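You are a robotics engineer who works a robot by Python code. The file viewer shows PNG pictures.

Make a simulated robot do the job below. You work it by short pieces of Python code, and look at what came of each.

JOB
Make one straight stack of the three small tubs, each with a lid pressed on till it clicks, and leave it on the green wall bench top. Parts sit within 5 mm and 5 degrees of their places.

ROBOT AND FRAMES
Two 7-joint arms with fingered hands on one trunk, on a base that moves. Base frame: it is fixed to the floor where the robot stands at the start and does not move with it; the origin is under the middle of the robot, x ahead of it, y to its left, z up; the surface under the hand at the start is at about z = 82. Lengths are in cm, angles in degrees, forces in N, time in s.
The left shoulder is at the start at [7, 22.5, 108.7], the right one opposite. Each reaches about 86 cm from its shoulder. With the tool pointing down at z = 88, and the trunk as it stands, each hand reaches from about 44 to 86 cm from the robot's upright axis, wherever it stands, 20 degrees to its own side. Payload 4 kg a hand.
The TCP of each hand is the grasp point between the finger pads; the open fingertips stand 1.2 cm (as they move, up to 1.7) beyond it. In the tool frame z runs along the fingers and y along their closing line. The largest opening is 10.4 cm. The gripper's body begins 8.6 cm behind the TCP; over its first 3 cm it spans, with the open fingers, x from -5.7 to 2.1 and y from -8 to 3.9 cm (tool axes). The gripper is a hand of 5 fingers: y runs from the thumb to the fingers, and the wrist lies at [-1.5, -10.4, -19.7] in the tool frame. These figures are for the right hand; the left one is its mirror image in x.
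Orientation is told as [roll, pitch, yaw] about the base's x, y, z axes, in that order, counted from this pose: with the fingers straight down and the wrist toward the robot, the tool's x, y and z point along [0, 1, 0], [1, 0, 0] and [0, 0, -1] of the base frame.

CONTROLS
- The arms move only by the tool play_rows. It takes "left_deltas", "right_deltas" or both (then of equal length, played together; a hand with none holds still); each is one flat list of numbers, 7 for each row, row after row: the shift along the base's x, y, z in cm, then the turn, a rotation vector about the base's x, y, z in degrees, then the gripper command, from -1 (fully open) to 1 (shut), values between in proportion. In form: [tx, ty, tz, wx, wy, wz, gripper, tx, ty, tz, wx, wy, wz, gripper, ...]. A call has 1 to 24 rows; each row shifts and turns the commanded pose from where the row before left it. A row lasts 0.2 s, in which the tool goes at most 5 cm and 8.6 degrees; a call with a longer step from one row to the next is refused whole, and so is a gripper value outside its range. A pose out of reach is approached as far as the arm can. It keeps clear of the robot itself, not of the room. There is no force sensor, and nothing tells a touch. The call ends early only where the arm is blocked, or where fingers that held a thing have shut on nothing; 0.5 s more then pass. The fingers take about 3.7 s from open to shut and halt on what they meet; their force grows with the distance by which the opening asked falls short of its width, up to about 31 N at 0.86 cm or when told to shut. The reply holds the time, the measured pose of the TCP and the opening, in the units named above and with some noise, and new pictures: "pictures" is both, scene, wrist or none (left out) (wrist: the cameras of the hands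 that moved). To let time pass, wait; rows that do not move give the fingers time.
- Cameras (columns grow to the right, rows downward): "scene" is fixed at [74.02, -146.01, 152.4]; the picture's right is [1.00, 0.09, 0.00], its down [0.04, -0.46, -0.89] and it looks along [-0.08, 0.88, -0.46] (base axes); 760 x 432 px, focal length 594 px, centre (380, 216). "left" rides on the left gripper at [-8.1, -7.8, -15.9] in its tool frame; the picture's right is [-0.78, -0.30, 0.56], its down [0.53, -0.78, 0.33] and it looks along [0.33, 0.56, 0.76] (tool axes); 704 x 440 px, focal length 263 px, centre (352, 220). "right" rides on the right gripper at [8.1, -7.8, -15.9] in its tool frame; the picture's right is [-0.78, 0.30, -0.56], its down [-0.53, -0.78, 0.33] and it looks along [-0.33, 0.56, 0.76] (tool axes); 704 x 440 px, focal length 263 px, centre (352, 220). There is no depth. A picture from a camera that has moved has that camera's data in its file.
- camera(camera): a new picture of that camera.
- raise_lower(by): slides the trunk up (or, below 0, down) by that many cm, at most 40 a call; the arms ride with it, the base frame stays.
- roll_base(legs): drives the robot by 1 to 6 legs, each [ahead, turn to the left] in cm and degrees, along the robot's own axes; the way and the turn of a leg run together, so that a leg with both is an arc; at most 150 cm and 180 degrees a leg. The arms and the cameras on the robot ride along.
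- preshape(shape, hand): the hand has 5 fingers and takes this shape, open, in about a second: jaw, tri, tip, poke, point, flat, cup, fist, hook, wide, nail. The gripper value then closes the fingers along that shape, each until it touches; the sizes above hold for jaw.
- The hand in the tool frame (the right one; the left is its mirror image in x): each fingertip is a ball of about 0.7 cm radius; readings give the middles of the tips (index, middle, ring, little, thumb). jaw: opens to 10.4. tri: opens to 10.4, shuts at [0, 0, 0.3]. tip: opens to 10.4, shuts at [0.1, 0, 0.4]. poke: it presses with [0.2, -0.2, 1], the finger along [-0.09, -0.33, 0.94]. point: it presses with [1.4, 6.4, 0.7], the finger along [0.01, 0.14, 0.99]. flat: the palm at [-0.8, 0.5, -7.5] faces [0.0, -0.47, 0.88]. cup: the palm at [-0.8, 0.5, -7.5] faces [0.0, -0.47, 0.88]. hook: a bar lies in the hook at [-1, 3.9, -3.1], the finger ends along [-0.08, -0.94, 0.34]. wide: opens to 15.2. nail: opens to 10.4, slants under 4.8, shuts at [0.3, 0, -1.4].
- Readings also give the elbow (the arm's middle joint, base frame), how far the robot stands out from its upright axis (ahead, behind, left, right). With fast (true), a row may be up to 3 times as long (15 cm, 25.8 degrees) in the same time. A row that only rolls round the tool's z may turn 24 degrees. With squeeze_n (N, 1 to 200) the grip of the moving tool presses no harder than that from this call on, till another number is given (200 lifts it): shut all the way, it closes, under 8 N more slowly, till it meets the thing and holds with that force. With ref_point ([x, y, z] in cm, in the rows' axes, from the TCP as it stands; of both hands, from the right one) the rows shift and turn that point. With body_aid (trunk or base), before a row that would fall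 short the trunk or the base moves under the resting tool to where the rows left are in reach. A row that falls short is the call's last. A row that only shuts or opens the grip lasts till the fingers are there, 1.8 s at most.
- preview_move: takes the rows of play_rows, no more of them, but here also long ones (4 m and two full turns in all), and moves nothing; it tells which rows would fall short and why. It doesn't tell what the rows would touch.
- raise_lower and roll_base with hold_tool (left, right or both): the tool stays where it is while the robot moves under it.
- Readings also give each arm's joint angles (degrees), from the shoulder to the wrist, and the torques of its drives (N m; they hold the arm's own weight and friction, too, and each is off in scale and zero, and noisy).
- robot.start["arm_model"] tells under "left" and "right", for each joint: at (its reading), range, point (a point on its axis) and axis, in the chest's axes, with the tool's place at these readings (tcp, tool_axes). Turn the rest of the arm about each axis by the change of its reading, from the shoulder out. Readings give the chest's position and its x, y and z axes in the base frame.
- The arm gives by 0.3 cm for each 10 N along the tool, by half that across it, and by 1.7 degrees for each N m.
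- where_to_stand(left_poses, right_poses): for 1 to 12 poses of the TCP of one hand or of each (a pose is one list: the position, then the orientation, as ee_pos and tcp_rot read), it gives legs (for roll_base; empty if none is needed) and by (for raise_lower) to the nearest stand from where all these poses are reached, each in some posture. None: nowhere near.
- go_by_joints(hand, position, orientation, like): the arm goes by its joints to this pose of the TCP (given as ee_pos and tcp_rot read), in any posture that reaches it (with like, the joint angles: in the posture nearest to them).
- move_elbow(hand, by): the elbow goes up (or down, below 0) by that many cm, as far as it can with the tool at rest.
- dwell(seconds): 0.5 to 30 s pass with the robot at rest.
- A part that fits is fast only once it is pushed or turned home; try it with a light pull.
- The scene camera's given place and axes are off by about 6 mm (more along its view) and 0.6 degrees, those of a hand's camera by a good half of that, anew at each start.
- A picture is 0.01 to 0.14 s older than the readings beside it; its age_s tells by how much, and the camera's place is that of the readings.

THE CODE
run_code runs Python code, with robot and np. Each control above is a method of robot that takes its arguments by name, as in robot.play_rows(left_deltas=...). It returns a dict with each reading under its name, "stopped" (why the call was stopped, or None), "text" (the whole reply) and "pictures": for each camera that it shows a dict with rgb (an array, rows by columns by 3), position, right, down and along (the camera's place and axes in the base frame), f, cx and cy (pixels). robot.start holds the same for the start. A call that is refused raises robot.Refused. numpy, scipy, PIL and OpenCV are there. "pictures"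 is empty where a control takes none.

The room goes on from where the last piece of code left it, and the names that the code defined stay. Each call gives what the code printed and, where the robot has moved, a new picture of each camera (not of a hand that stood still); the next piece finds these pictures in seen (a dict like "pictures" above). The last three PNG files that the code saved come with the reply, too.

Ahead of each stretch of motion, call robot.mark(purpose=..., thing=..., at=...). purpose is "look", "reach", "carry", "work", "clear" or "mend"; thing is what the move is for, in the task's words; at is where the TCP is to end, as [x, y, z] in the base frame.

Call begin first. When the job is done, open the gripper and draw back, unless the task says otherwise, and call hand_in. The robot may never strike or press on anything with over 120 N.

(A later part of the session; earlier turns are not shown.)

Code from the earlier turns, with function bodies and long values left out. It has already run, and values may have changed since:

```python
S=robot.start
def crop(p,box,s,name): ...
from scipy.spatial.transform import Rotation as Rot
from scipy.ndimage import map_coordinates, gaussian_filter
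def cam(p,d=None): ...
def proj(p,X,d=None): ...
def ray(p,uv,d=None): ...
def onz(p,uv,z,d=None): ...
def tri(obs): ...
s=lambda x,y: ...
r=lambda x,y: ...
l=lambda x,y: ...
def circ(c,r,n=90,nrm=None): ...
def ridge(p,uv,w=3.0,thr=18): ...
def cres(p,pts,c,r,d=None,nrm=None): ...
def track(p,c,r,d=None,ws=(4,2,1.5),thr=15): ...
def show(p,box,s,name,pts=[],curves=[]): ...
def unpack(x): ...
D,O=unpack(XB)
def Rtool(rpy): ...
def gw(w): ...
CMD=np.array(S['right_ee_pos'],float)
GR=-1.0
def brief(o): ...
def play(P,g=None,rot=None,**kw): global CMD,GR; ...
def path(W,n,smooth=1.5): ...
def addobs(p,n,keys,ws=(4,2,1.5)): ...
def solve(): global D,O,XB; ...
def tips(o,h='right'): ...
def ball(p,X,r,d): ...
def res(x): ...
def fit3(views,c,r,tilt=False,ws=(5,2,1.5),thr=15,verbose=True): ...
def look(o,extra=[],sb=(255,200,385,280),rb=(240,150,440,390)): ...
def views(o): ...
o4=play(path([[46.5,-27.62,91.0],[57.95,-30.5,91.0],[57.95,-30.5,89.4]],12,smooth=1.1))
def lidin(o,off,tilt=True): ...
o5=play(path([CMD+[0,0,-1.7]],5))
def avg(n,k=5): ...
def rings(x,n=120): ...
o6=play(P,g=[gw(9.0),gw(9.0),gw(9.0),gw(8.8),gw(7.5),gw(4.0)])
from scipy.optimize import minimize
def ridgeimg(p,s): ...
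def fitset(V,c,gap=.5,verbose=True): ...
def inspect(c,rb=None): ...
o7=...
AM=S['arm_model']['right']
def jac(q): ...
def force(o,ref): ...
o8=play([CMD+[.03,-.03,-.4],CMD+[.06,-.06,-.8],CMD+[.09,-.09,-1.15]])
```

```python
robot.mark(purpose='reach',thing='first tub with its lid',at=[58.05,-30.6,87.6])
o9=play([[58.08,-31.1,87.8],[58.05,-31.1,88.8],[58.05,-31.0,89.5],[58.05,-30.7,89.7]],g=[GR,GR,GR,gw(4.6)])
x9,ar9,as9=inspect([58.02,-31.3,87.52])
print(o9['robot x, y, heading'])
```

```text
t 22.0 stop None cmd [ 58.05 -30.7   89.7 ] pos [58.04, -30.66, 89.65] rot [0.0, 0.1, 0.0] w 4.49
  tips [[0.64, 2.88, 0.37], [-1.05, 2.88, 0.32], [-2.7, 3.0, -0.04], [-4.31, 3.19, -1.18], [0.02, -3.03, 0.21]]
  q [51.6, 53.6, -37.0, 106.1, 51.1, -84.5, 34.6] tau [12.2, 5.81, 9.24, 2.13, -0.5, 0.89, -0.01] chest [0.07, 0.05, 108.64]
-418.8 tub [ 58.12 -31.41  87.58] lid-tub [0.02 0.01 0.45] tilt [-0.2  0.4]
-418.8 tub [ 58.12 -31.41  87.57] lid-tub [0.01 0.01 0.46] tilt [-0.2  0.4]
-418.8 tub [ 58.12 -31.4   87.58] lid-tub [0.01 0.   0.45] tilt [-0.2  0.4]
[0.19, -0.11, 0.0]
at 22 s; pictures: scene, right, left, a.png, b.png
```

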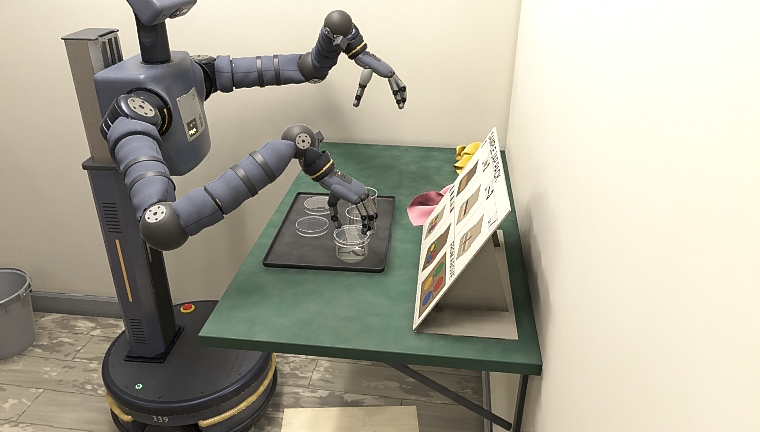

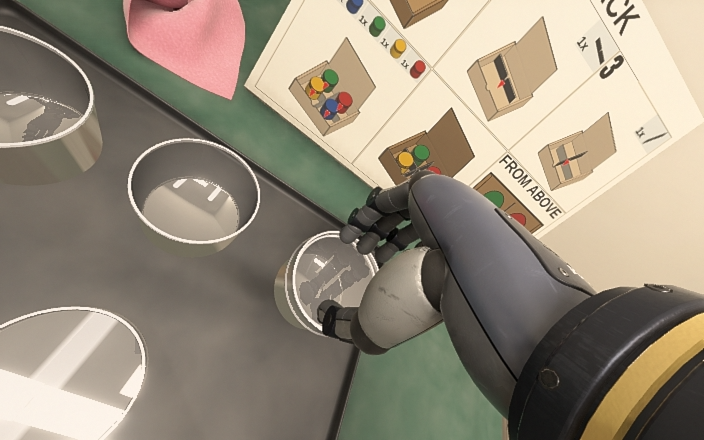

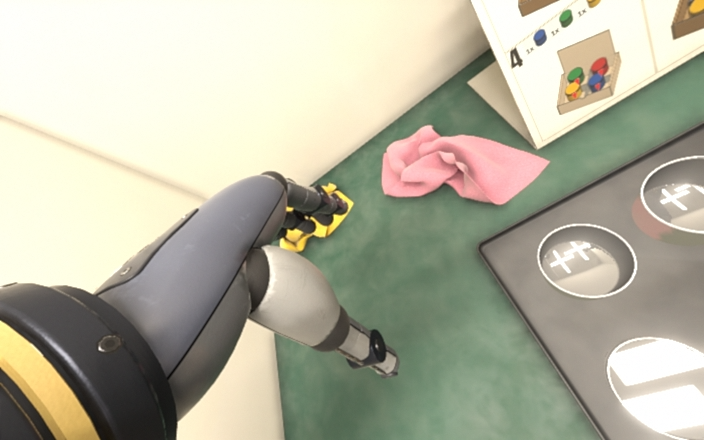

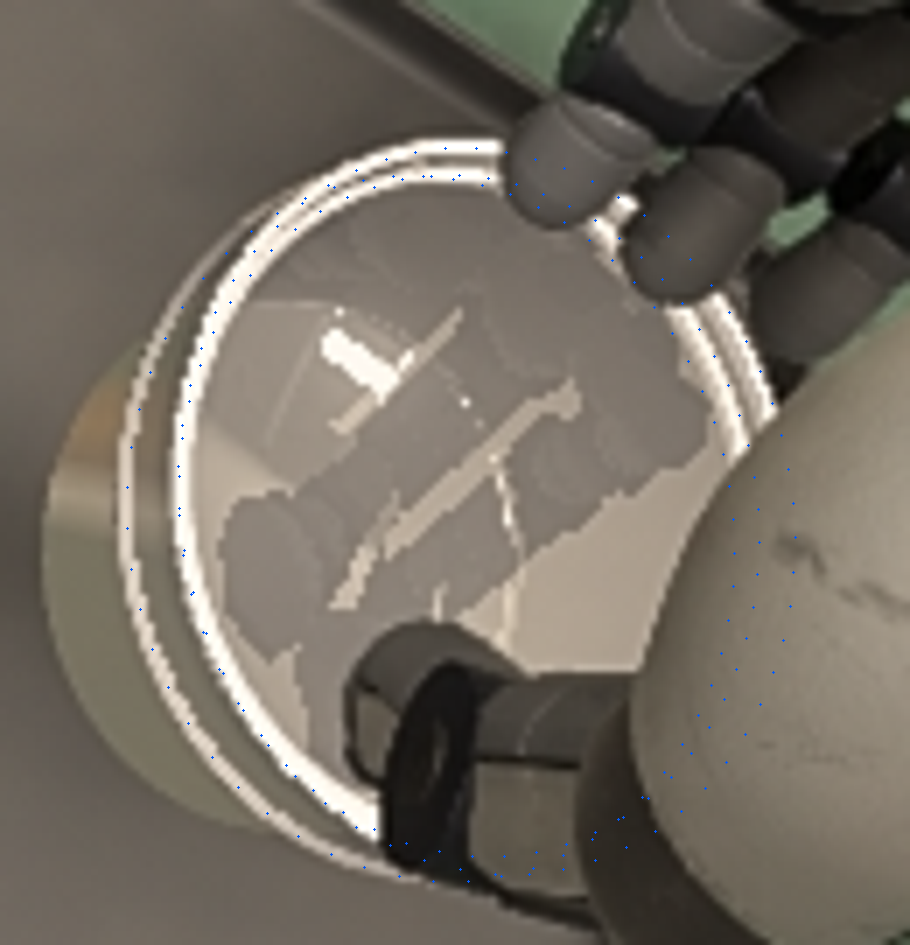

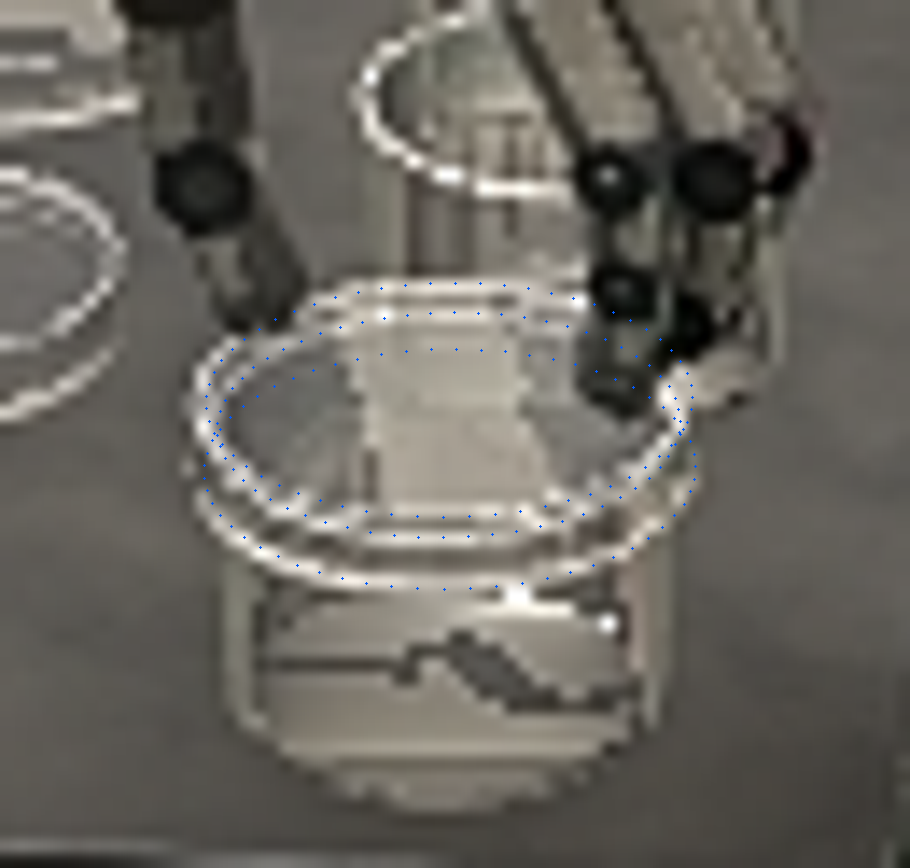

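```python
g0=np.array([58.08,-30.68,87.72])
P=[CMD,g0+[0,0,1.5],g0+[0,0,.6],g0,g0,g0]
o10=play(P,g=[gw(9.0),gw(9.0),gw(9.0),gw(9.0),gw(8.2),gw(6.5)],squeeze_n=6,pictures='none')
robot.mark(purpose='carry',thing='first tub with its lid',at=[54,-45.5,87.4])
o11=play(path([g0+[0,0,2.6]],5))
print(force(o11,o4))
x11,ar11,as11=inspect(np.array(o11['right_ee_pos'])+[-.05,-.66,-.22])
```

```text
t 25.3 stop None cmd [ 58.08 -30.68  87.72] pos [58.04, -30.75, 87.89] rot [0.0, 0.0, 0.0] w 7.35
  tips [[0.57, 4.51, 0.47], [-1.17, 4.59, 0.4], [-2.69, 4.23, 0.07], [-4.18, 3.74, -1.1], [0.0, -4.59, 0.28]]
  q [49.1, 53.9, -37.3, 106.1, 49.7, -81.9, 34.9] tau [11.94, 6.02, 9.35, 2.21, -0.53, 0.78, 0.01] chest [0.05, 0.06, 108.64]
t 26.8 stop None cmd [ 58.08 -30.68  90.32] pos [58.03, -30.72, 90.46] rot [0.0, 0.0, 0.0] w 7.64
  tips [[0.57, 4.51, 0.47], [-1.17, 4.59, 0.4], [-2.69, 4.23, 0.07], [-4.18, 3.74, -1.1], [0.0, -4.59, 0.28]]
  q [52.4, 53.3, -36.6, 106.0, 51.5, -85.4, 34.3] tau [11.9, 5.44, 9.27, 1.87, -0.55, 0.82, 0.02] chest [0.05, 0.06, 108.64]
[ 0.2 -0.1 -0.3]
-424.1 tub [ 58.15 -31.36  90.23] lid-tub [0.   0.03 0.44] tilt [ 0.9 -0.7]
-424.2 tub [ 58.16 -31.36  90.22] lid-tub [0.   0.03 0.45] tilt [ 0.9 -0.6]
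-424.2 tub [ 58.16 -31.35  90.22] lid-tub [-0.    0.03  0.45] tilt [ 0.9 -0.6]
at 27 s; pictures: scene, right, a.png, b.png
```

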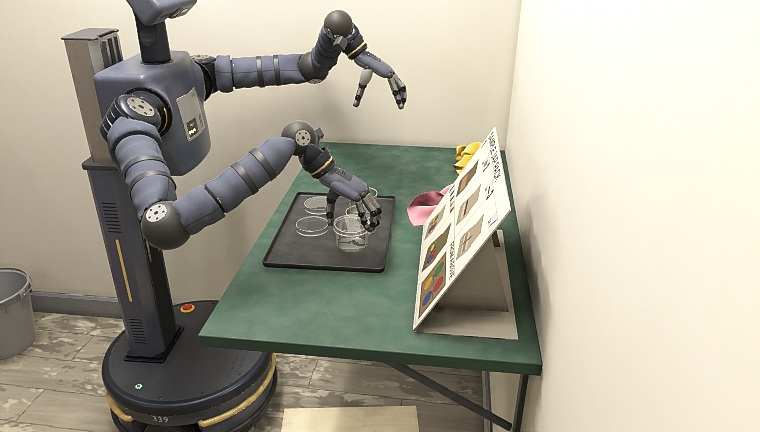

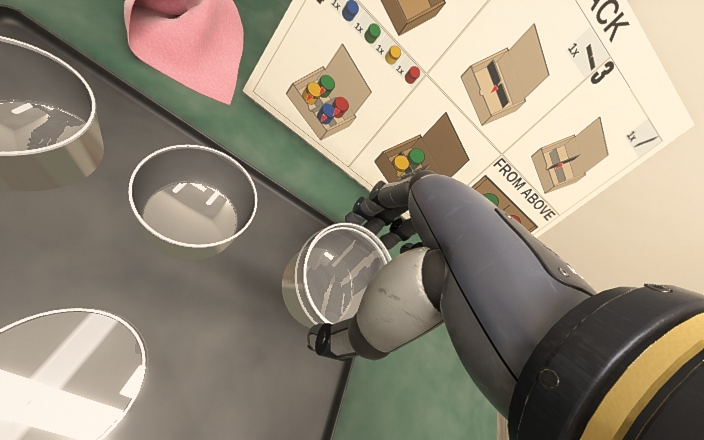

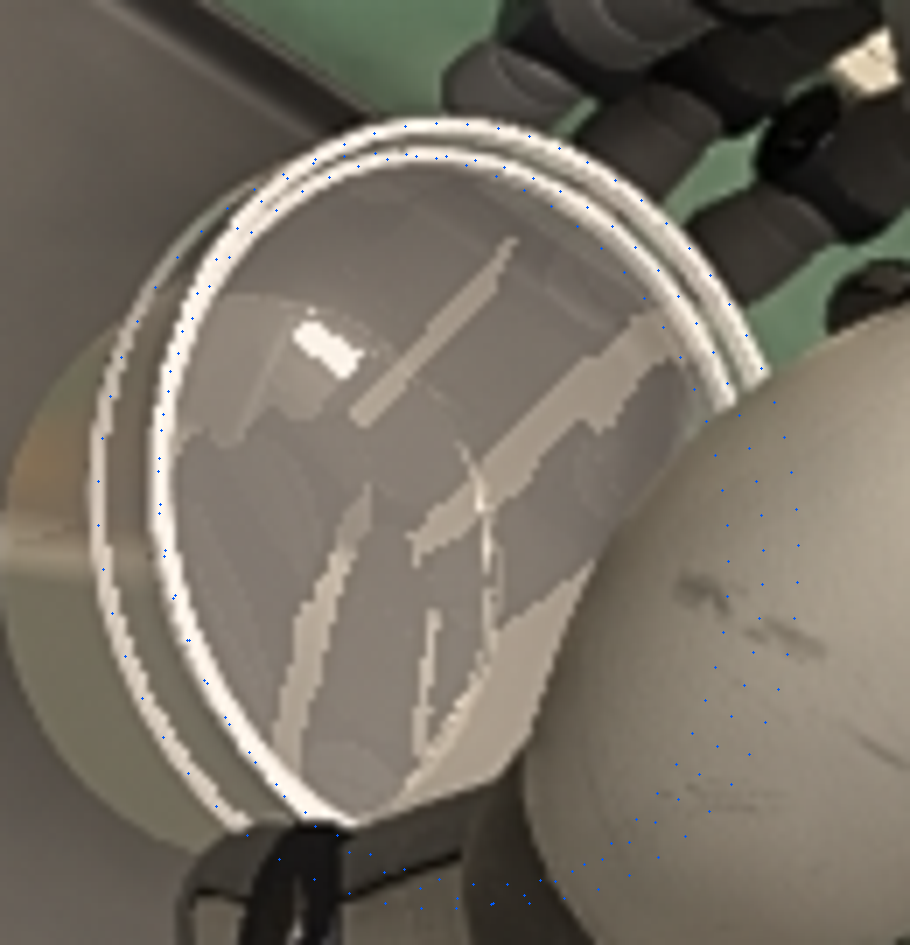

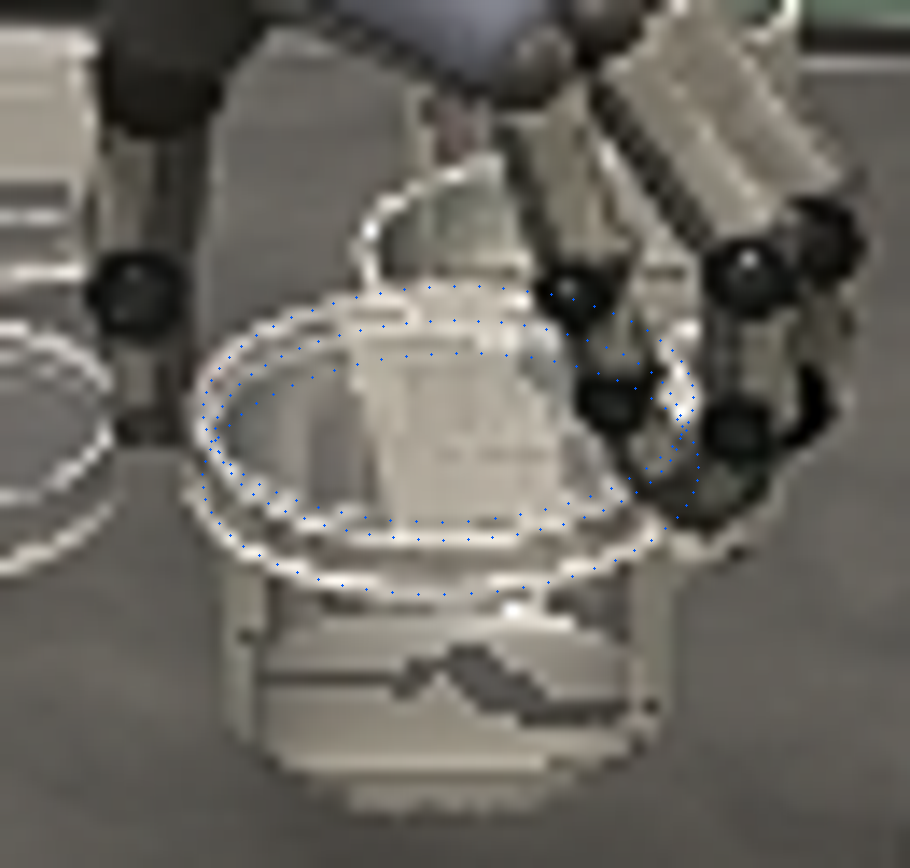

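```python
robot.mark(purpose='carry',thing='first tub with its lid',at=[56,-45.3,87.45])
o12=play(path([[56,-45.3,90.4],[56,-45.3,87.3]],11,smooth=1.0))
print(force(o12,o11))
x12,ar12,as12=inspect(np.array(o12['right_ee_pos'])+[.1,-.66,-.22])
```

```text
t 29.2 stop None cmd [ 56.  -45.3  87.3] pos [55.99, -45.31, 87.37] rot [0.0, 0.0, 0.0] w 7.7
  tips [[0.57, 4.51, 0.47], [-1.17, 4.59, 0.4], [-2.69, 4.23, 0.07], [-4.18, 3.97, -1.18], [0.0, -4.59, 0.28]]
  q [38.5, 70.1, -27.8, 96.5, 65.5, -68.1, 16.5] tau [9.15, 10.84, 10.15, 1.92, -0.33, 0.99, 0.06] chest [0.04, 0.04, 108.64]
[-4.1 -2.   2.5]
-468.6 tub [ 56.04 -46.1   87.2 ] lid-tub [0.01 0.01 0.44] tilt [-0.1  0.7]
-468.7 tub [ 56.04 -46.1   87.19] lid-tub [0.01 0.01 0.45] tilt [-0.1  0.7]
-468.7 tub [ 56.04 -46.1   87.19] lid-tub [0.01 0.01 0.45] tilt [-0.1  0.8]
at 29 s; pictures: scene, right, a.png, b.png
```

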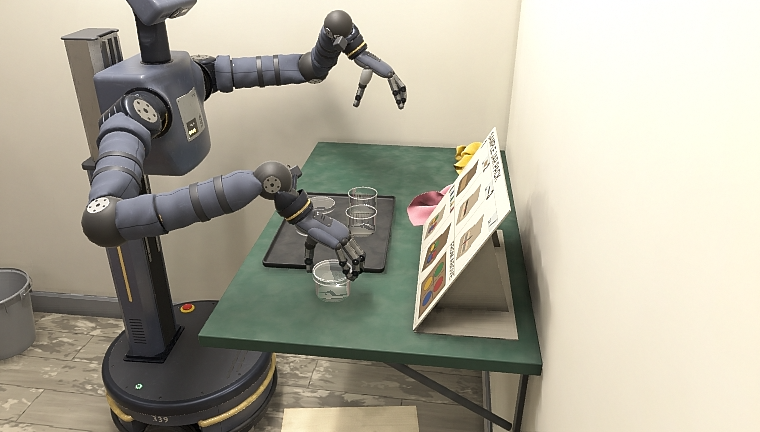

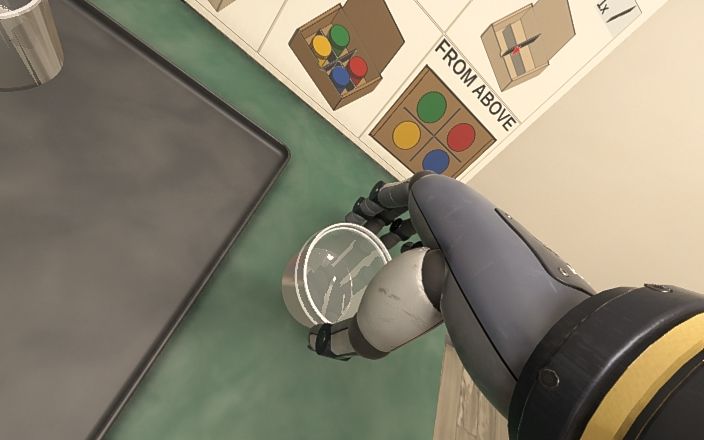

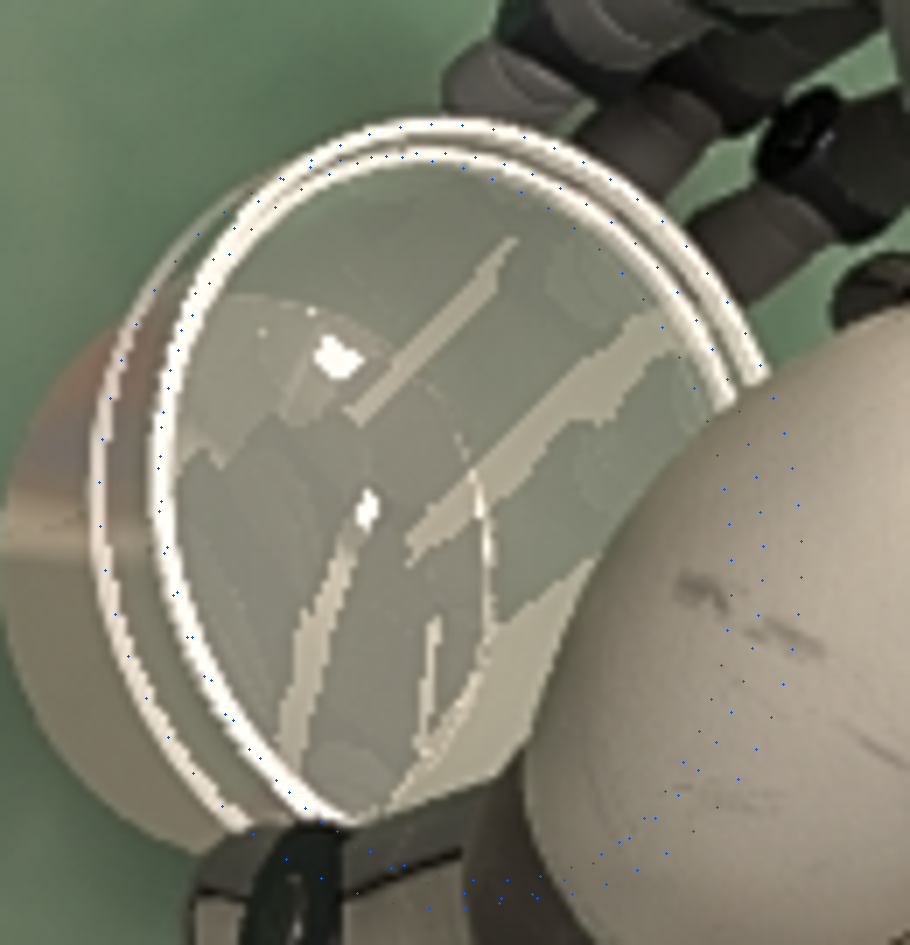

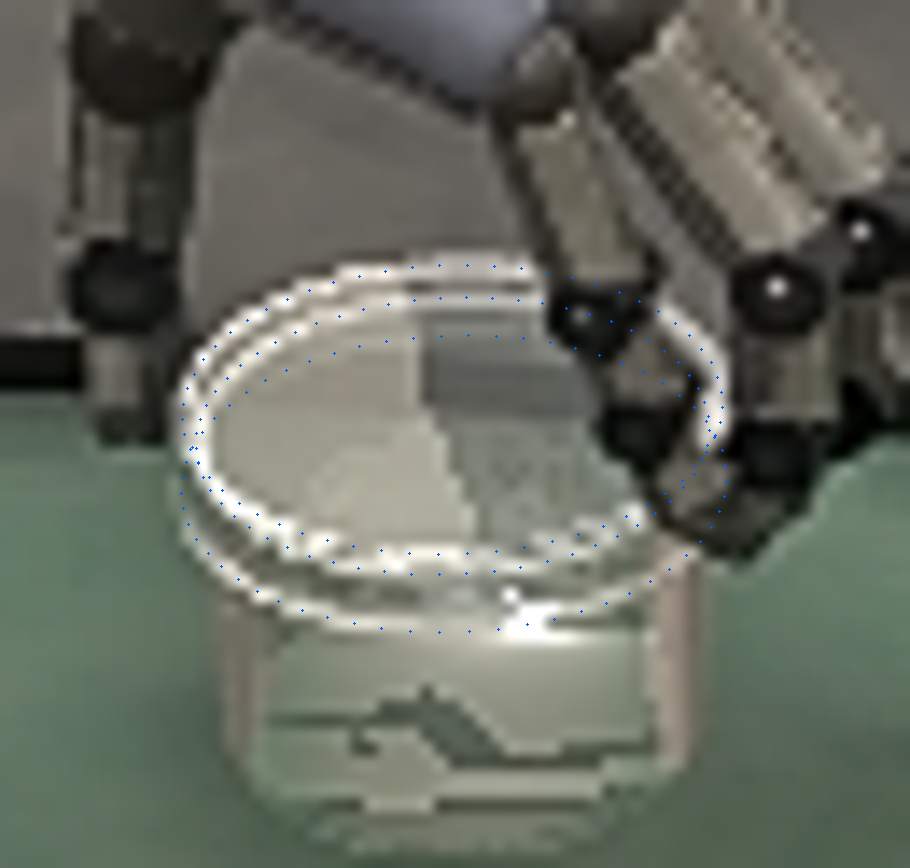

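```python
a=CMD+[0,0,-.2]
robot.mark(purpose='clear',thing='first tub with its lid',at=[56,-45.3,90.3])
o13=play([a,a,a+[0,0,.7],a+[0,0,1.9],a+[0,0,3.1]],g=[GR]+[gw(9.0)]*4)
x13,ar13,as13=inspect([56.04,-46.1,87.1])
```

```text
t 31.4 stop None cmd [ 56.  -45.3  90.2] pos [56.11, -45.34, 90.29] rot [0.0, 0.0, 0.0] w 8.9
  tips [[0.64, 5.21, 0.42], [-1.14, 5.18, 0.38], [-2.83, 5.17, 0.11], [-4.24, 5.21, -1.54], [-0.05, -5.28, 0.25]]
  q [42.4, 69.7, -27.0, 96.5, 66.4, -72.6, 15.9] tau [10.25, 9.73, 10.15, 1.38, -0.13, 0.81, -0.03] chest [0.04, 0.06, 108.64]
-494.3 tub [ 55.98 -45.98  87.13] lid-tub [0.02 0.   0.44] tilt [-0.1  0.7]
-494.3 tub [ 55.97 -45.98  87.13] lid-tub [0.03 0.   0.44] tilt [-0.1  0.7]
-494.3 tub [ 55.98 -45.98  87.13] lid-tub [ 0.03 -0.    0.44] tilt [-0.1  0.7]
at 31 s; pictures: scene, right, a.png, b.png
```

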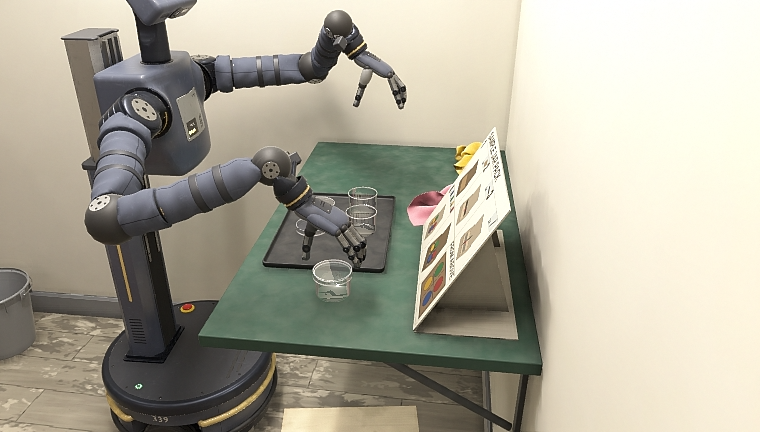

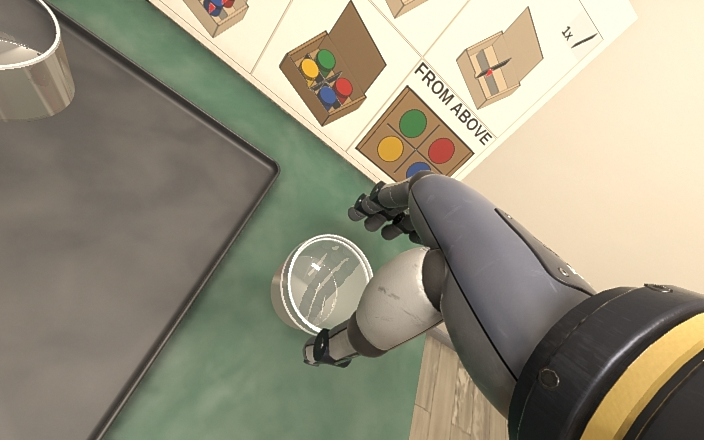

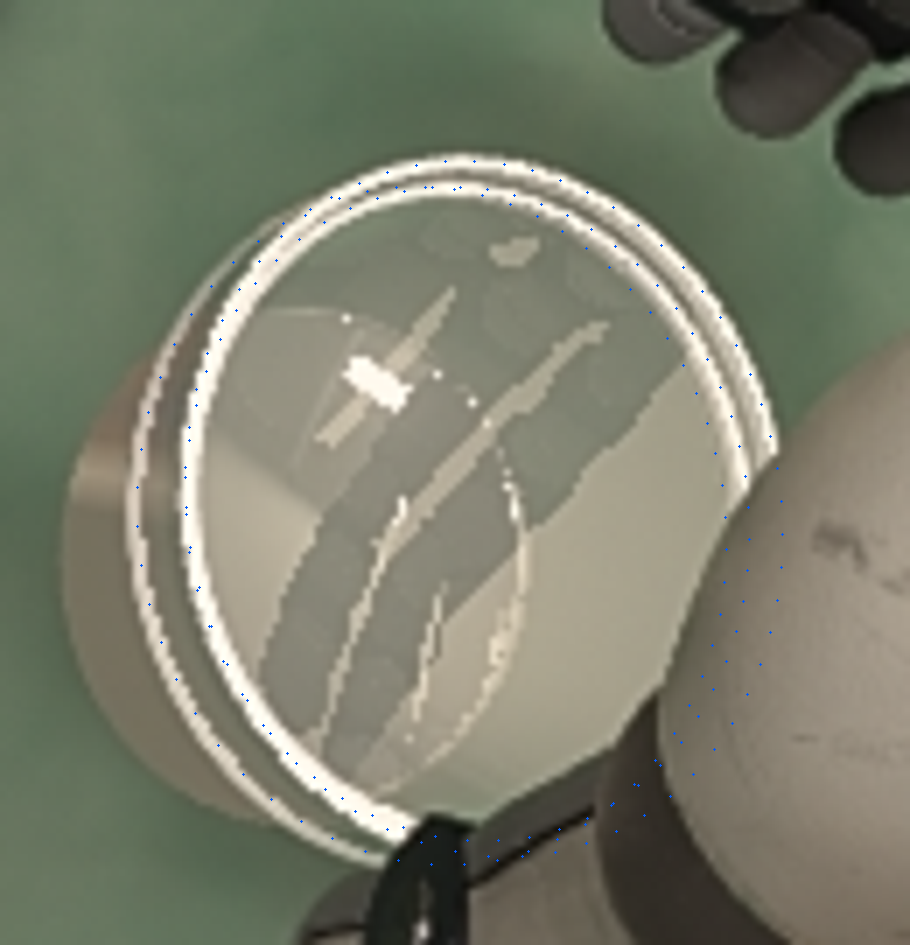

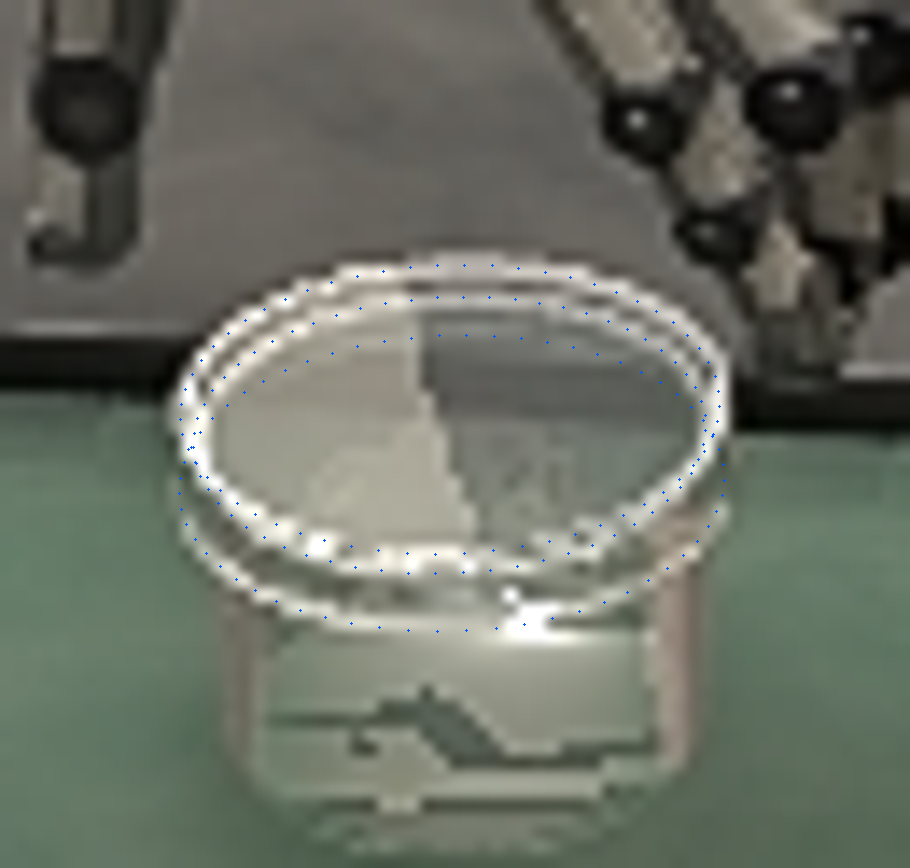

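```python
g=np.array([46.76,-19.05,83.42])
robot.mark(purpose='reach',thing='second lid',at=g.tolist())
o14=play(path([[g[0],g[1],90.2],g],13,smooth=1.3))
x,_=fit3(views(o14),O['L1'][0],3.84,True)
T=tips(o14);print(np.round(T,2),np.linalg.norm((T-x[:3])[:,:2],axis=1),np.round(x[:3]-o14['right_ee_pos'],2))
```

```text
t 34.3 stop None cmd [ 46.76 -19.05  83.42] pos [46.77, -18.95, 83.53] rot [0.0, -0.1, 0.0] w 8.9
  tips [[0.64, 5.21, 0.42], [-1.07, 5.24, 0.28], [-2.83, 5.17, 0.11], [-4.24, 5.21, -1.54], [-0.05, -5.28, 0.25]]
  q [41.5, 49.3, -46.1, 132.0, 35.5, -94.0, 59.1] tau [8.68, 5.24, 6.55, 2.33, -0.57, 0.44, 0.05] chest [0.02, 0.07, 108.61]
[ 46.77 -19.78  83.69  -0.39   1.02] [73, 98] med 0.11
[[ 51.98 -18.31  83.12]
 [ 52.01 -20.02  83.26]
 [ 51.94 -21.78  83.43]
 [ 51.98 -23.19  85.08]
 [ 41.49 -19.    83.27]] [5.41651121 5.24707417 5.54321022 6.22322902 5.33620618] [-0.   -0.83  0.16]
at 34 s; pictures: scene, right
```

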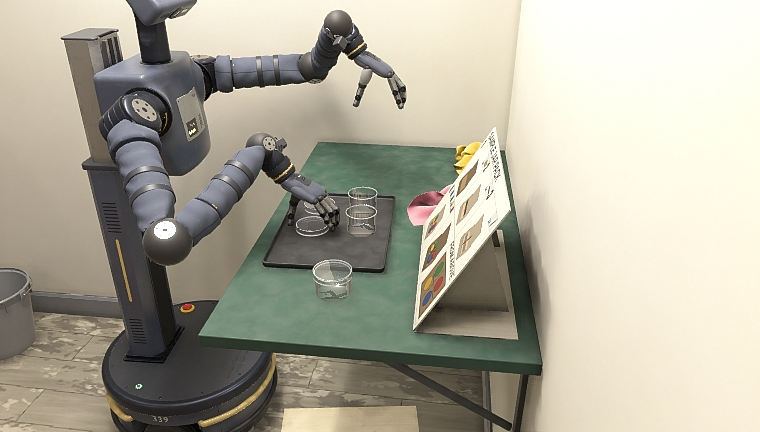

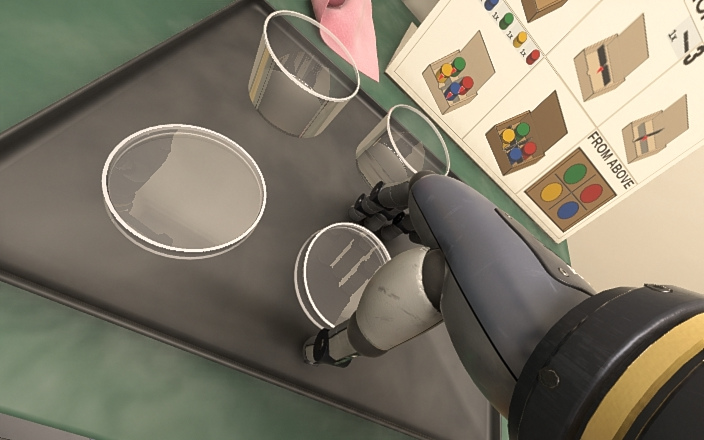

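```python
for k in('L0','T0','T1'): fit3(views(o14),*O[k])
o15=play([CMD,CMD],g=[gw(8.2),gw(6.5)],squeeze_n=5)
x=lidin(o15,[0,-.8,.16]);off=x[:3]-o15['right_ee_pos']
if abs(off[1]+.75)<.35 and o15['right_width']>7.2:
    t=np.array([58.8-off[0]-.05,-19.75-off[1]-.08,89.3])
    robot.mark(purpose='carry',thing='second lid',at=[t[0],t[1],87.9])
    o16=play(path([[CMD[0],CMD[1],91.0],[t[0],t[1],91.0],t],12,smooth=1.1))
    x=lidin(o16,off)
    look(o16,[circ(x[:3],3.84,60,x[3:]),circ(*O['T1'],60)],sb=(310,170,410,255))
```

```text
[46.56 -8.4  83.59] [120, 42] med 0.12
[57.93 -9.39 87.49] [110, 120] med 0.31
[ 58.73 -19.81  87.46] [100, 120] med 0.34
t 35.6 stop None cmd [ 46.76 -19.05  83.42] pos [46.76, -18.95, 83.58] rot [0.0, -0.2, 0.1] w 8.49
  tips [[0.53, 4.7, 0.54], [-1.15, 4.98, 0.45], [-2.72, 4.5, -0.05], [-4.32, 4.69, -1.39], [-0.04, -4.52, 0.37]]
  q [41.6, 49.3, -46.1, 132.0, 35.6, -94.0, 59.1] tau [8.8, 4.53, 6.33, 1.71, -0.24, 0.09, -0.03] chest [0.03, 0.07, 108.61]
[ 46.92 -19.81  83.71  -0.23   1.21] [71, 106] med 0.12
 lid-TCP [ 0.16 -0.86  0.13]
t 38.5 stop None cmd [ 58.59 -18.97  89.3 ] pos [58.38, -19.04, 89.41] rot [0.0, 0.2, 0.1] w 7.66
  tips [[0.59, 4.48, 0.45], [-1.12, 4.76, 0.36], [-2.76, 4.41, 0.04], [-4.29, 4.31, -1.31], [-0.07, -4.38, 0.31]]
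  q [57.4, 38.5, -45.4, 107.5, 41.3, -93.3, 46.0] tau [13.32, 3.2, 8.68, 2.56, -0.78, 0.72, 0.06] chest [-0.04, -0.06, 108.54]
[ 58.7  -19.65  89.49   2.09   1.79] [72, 75] med 0.1
 lid-TCP [ 0.32 -0.61  0.08]
at 39 s; pictures: scene, right, a.png, b.png
```

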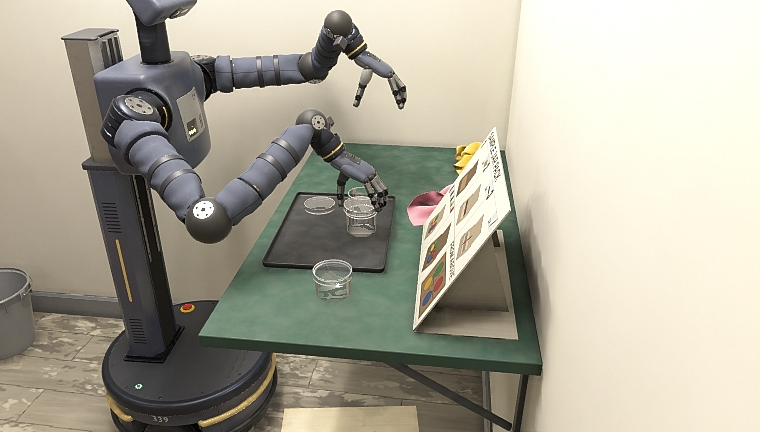

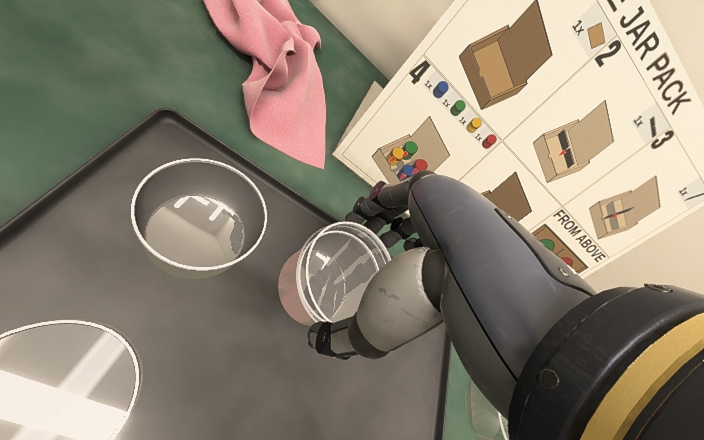

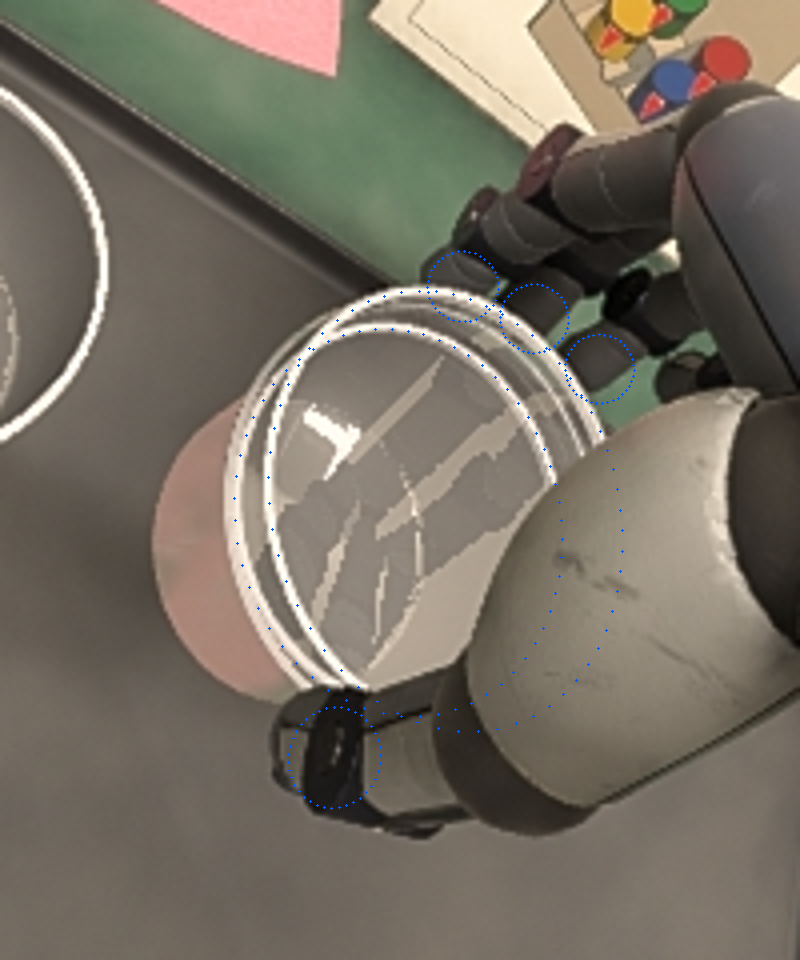

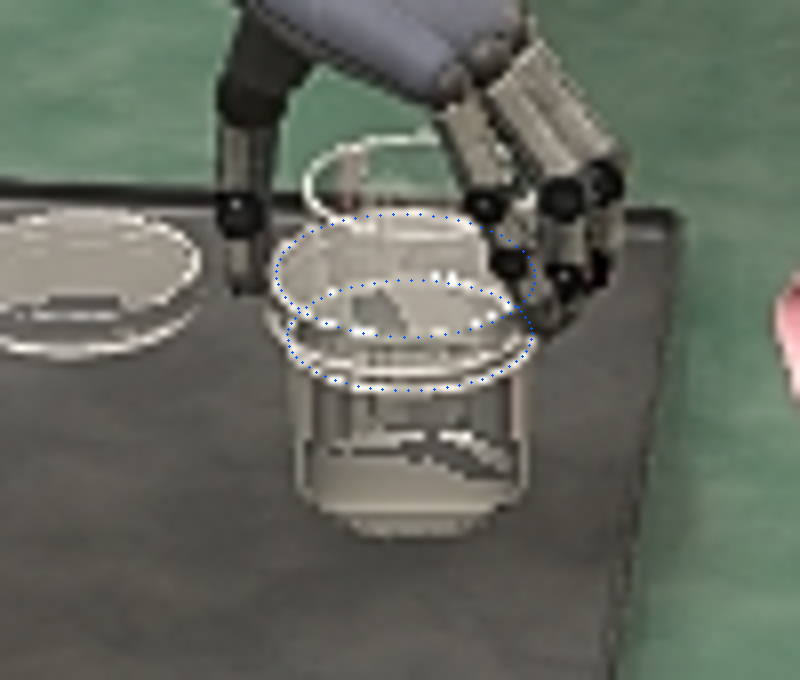

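```python
def relfit(ct,xl):
    V=[(avg('right',3),'right'),(avg('scene',3),'scene')]
    I=[ridgeimg(p,1.0 if n=='right' else .8) for p,n in V]
    def curves(x): return [circ(ct,3.66,120),*rings(np.r_[x[3:6],x[6:8]*10])]
    def f(x):
        s=0
        for (p,n),im in zip(V,I):
            for cu in curves(x):
                uv=proj(p,cu+(x[:3] if n=='right' else 0),D[n])-.5;s+=map_coordinates(im,[uv[:,1],uv[:,0]],order=1).mean()
        return -s+30*(x[:3]**2).sum()
    rng=np.random.default_rng(0)
    rs=sorted([minimize(f,np.r_[0,0,0,xl[:3],xl[3:]/10]+rng.normal(0,.05,8),method='Powell',options=dict(xtol=1e-3,ftol=1e-5,direc=np.eye(8)*.03)) for i in range(6)],key=lambda r_:r_.fun)
    for r_ in rs[:3]: print(round(r_.fun,1),'camshift',np.round(r_.x[:3],2),'lid-tub',np.round(r_.x[3:6]-ct,2),'tilt',np.round(r_.x[6:]*10,1))
    x=rs[0].x
    show(V[0][0],(275,205,415,345),7,'a.png',[],[proj(V[0][0],c[::2]+x[:3],D['right']) for c in curves(x)])
    return x
xr=relfit(O['T1'][0],x)
```

```text
-439.3 camshift [ 0.19 -0.07 -0.24] lid-tub [-0.21  0.13  2.01] tilt [2.1 0.7]
-439.3 camshift [ 0.19 -0.07 -0.24] lid-tub [-0.21  0.13  2.01] tilt [2.1 0.7]
-439.3 camshift [ 0.19 -0.07 -0.24] lid-tub [-0.21  0.13  2.01] tilt [2.1 0.7]
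at 39 s; pictures: a.png
```

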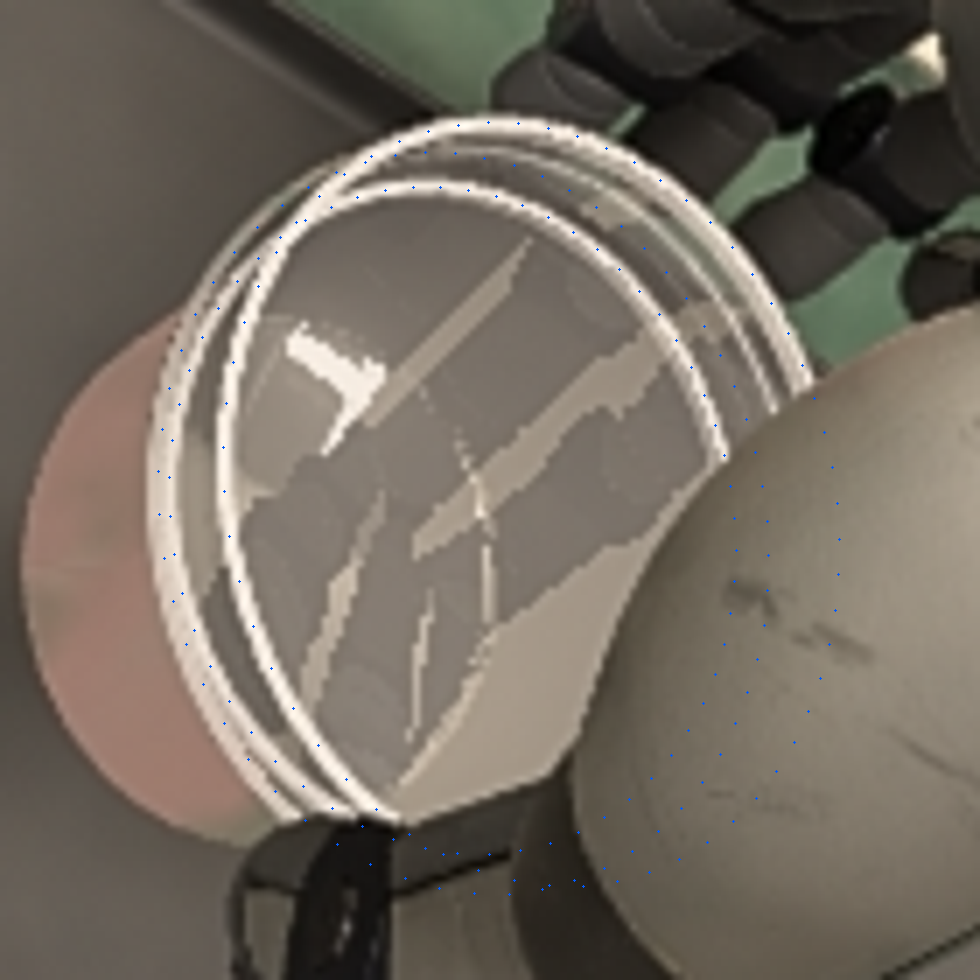

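```python
o17=play([CMD+[.08,-.09,-.22],CMD+[.15,-.17,-.45]],pictures='none')
xr=relfit(O['T1'][0],np.r_[O['T1'][0]+[0,0,1.56],2,.7])
```

```text
t 39.2 stop None cmd [ 58.74 -19.14  88.85] pos [58.73, -19.16, 88.89] rot [0.0, 0.2, 0.1] w 7.56
  tips [[0.59, 4.48, 0.45], [-1.12, 4.76, 0.36], [-2.76, 4.41, 0.04], [-4.26, 4.22, -1.27], [-0.16, -4.37, 0.3]]
  q [57.0, 38.6, -45.5, 107.0, 41.0, -92.6, 45.8] tau [13.51, 3.31, 8.68, 2.33, -0.74, 0.79, -0.01] chest [-0.05, -0.06, 108.54]
-466.5 camshift [ 0.2  -0.12 -0.17] lid-tub [-0.02 -0.05  1.59] tilt [2.4 0.8]
-466.5 camshift [ 0.2  -0.12 -0.18] lid-tub [-0.02 -0.05  1.6 ] tilt [2.4 0.7]
-466.5 camshift [ 0.2  -0.12 -0.17] lid-tub [-0.02 -0.05  1.59] tilt [2.4 0.8]
at 39 s; pictures: scene, right, a.png
```

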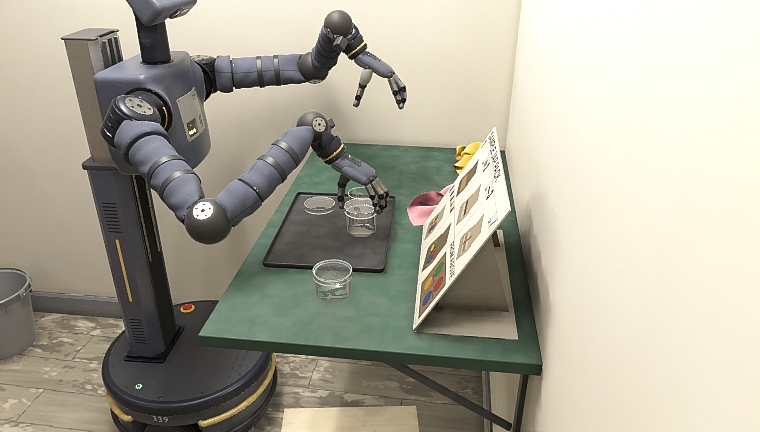

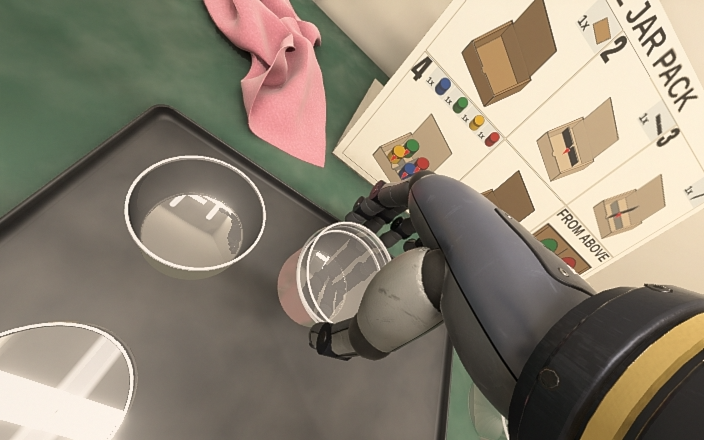

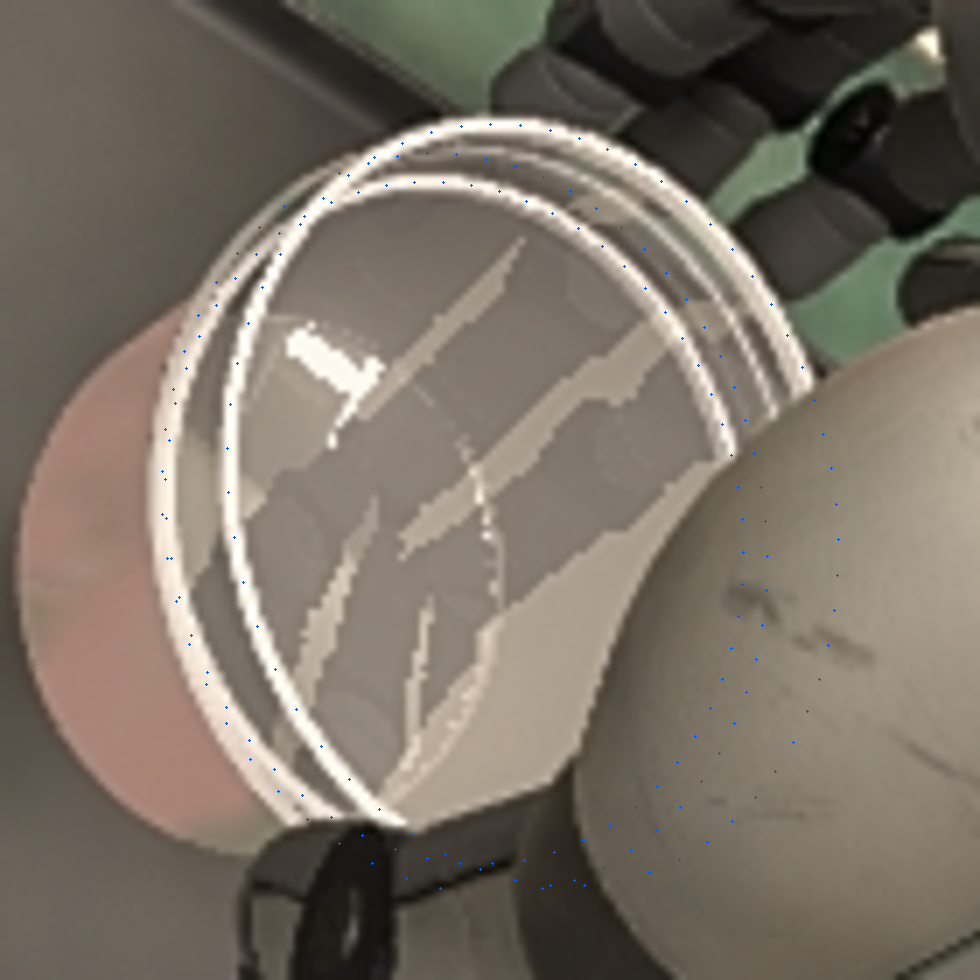

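```python
o18=play(path([CMD+[0,0,-1.15]],4),pictures='none')
x18,_,_=inspect(O['T1'][0])
def topress(c,thing):
    a=CMD.copy();e=np.array([c[0],c[1]+.18,89.8])
    robot.mark(purpose='work',thing=thing,at=[e[0],e[1],88.9])
    P=[a,a+[0,0,.5],a+[0,-.05,1.4],(a+e)/2*[1,1,0]+[0,0,89.75],e,e]
    return play(P,g=[gw(9.0),gw(9.0),gw(9.0),gw(8.8),gw(7.5),gw(4.2)],squeeze_n=200)
if x18[5]<.75 and np.hypot(*x18[3:5])<.15:
    o19=topress(x18[:3],'second lid')
    x19,_,_=inspect(x18[:3])
```

```text
t 40.4 stop None cmd [ 58.74 -19.14  87.7 ] pos [58.6, -19.21, 87.91] rot [0.0, 0.1, 0.1] w 7.49
  tips [[0.59, 4.48, 0.45], [-1.12, 4.76, 0.36], [-2.76, 4.41, 0.04], [-4.26, 4.22, -1.27], [-0.16, -4.37, 0.3]]
  q [55.7, 38.8, -45.9, 107.1, 40.1, -91.3, 45.9] tau [12.82, 3.36, 8.28, 2.5, -0.58, 0.5, 0.04] chest [-0.06, -0.05, 108.54]
-392.5 tub [ 58.82 -19.94  87.63] lid-tub [ 0.17 -0.07  0.21] tilt [ 1.2 -0.7]
-419.0 tub [ 58.82 -19.94  87.63] lid-tub [0.02 0.03 0.56] tilt [0.5 1.5]
-419.0 tub [ 58.82 -19.94  87.62] lid-tub [0.02 0.03 0.56] tilt [0.5 1.5]
t 43.9 stop None cmd [ 58.82 -19.76  89.8 ] pos [58.68, -19.89, 89.99] rot [0.0, 0.2, 0.1] w 4.24
  tips [[0.52, 2.76, 0.46], [-1.11, 2.79, 0.42], [-2.74, 2.88, 0.01], [-4.28, 3.13, -1.18], [0.01, -2.79, 0.31]]
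  q [57.8, 39.0, -44.6, 106.9, 42.1, -93.2, 44.8] tau [13.77, 2.65, 8.63, 2.23, -0.65, 0.66, 0.02] chest [-0.05, -0.06, 108.54]
-426.2 tub [ 58.72 -19.92  87.6 ] lid-tub [ 0.14 -0.09  0.15] tilt [-0.7 -1.9]
-462.5 tub [ 58.72 -19.92  87.6 ] lid-tub [-0.03  0.    0.57] tilt [-1.   0.6]
-462.6 tub [ 58.72 -19.92  87.6 ] lid-tub [-0.03 -0.    0.57] tilt [-1.   0.6]
at 44 s; pictures: scene, right, a.png, b.png
```

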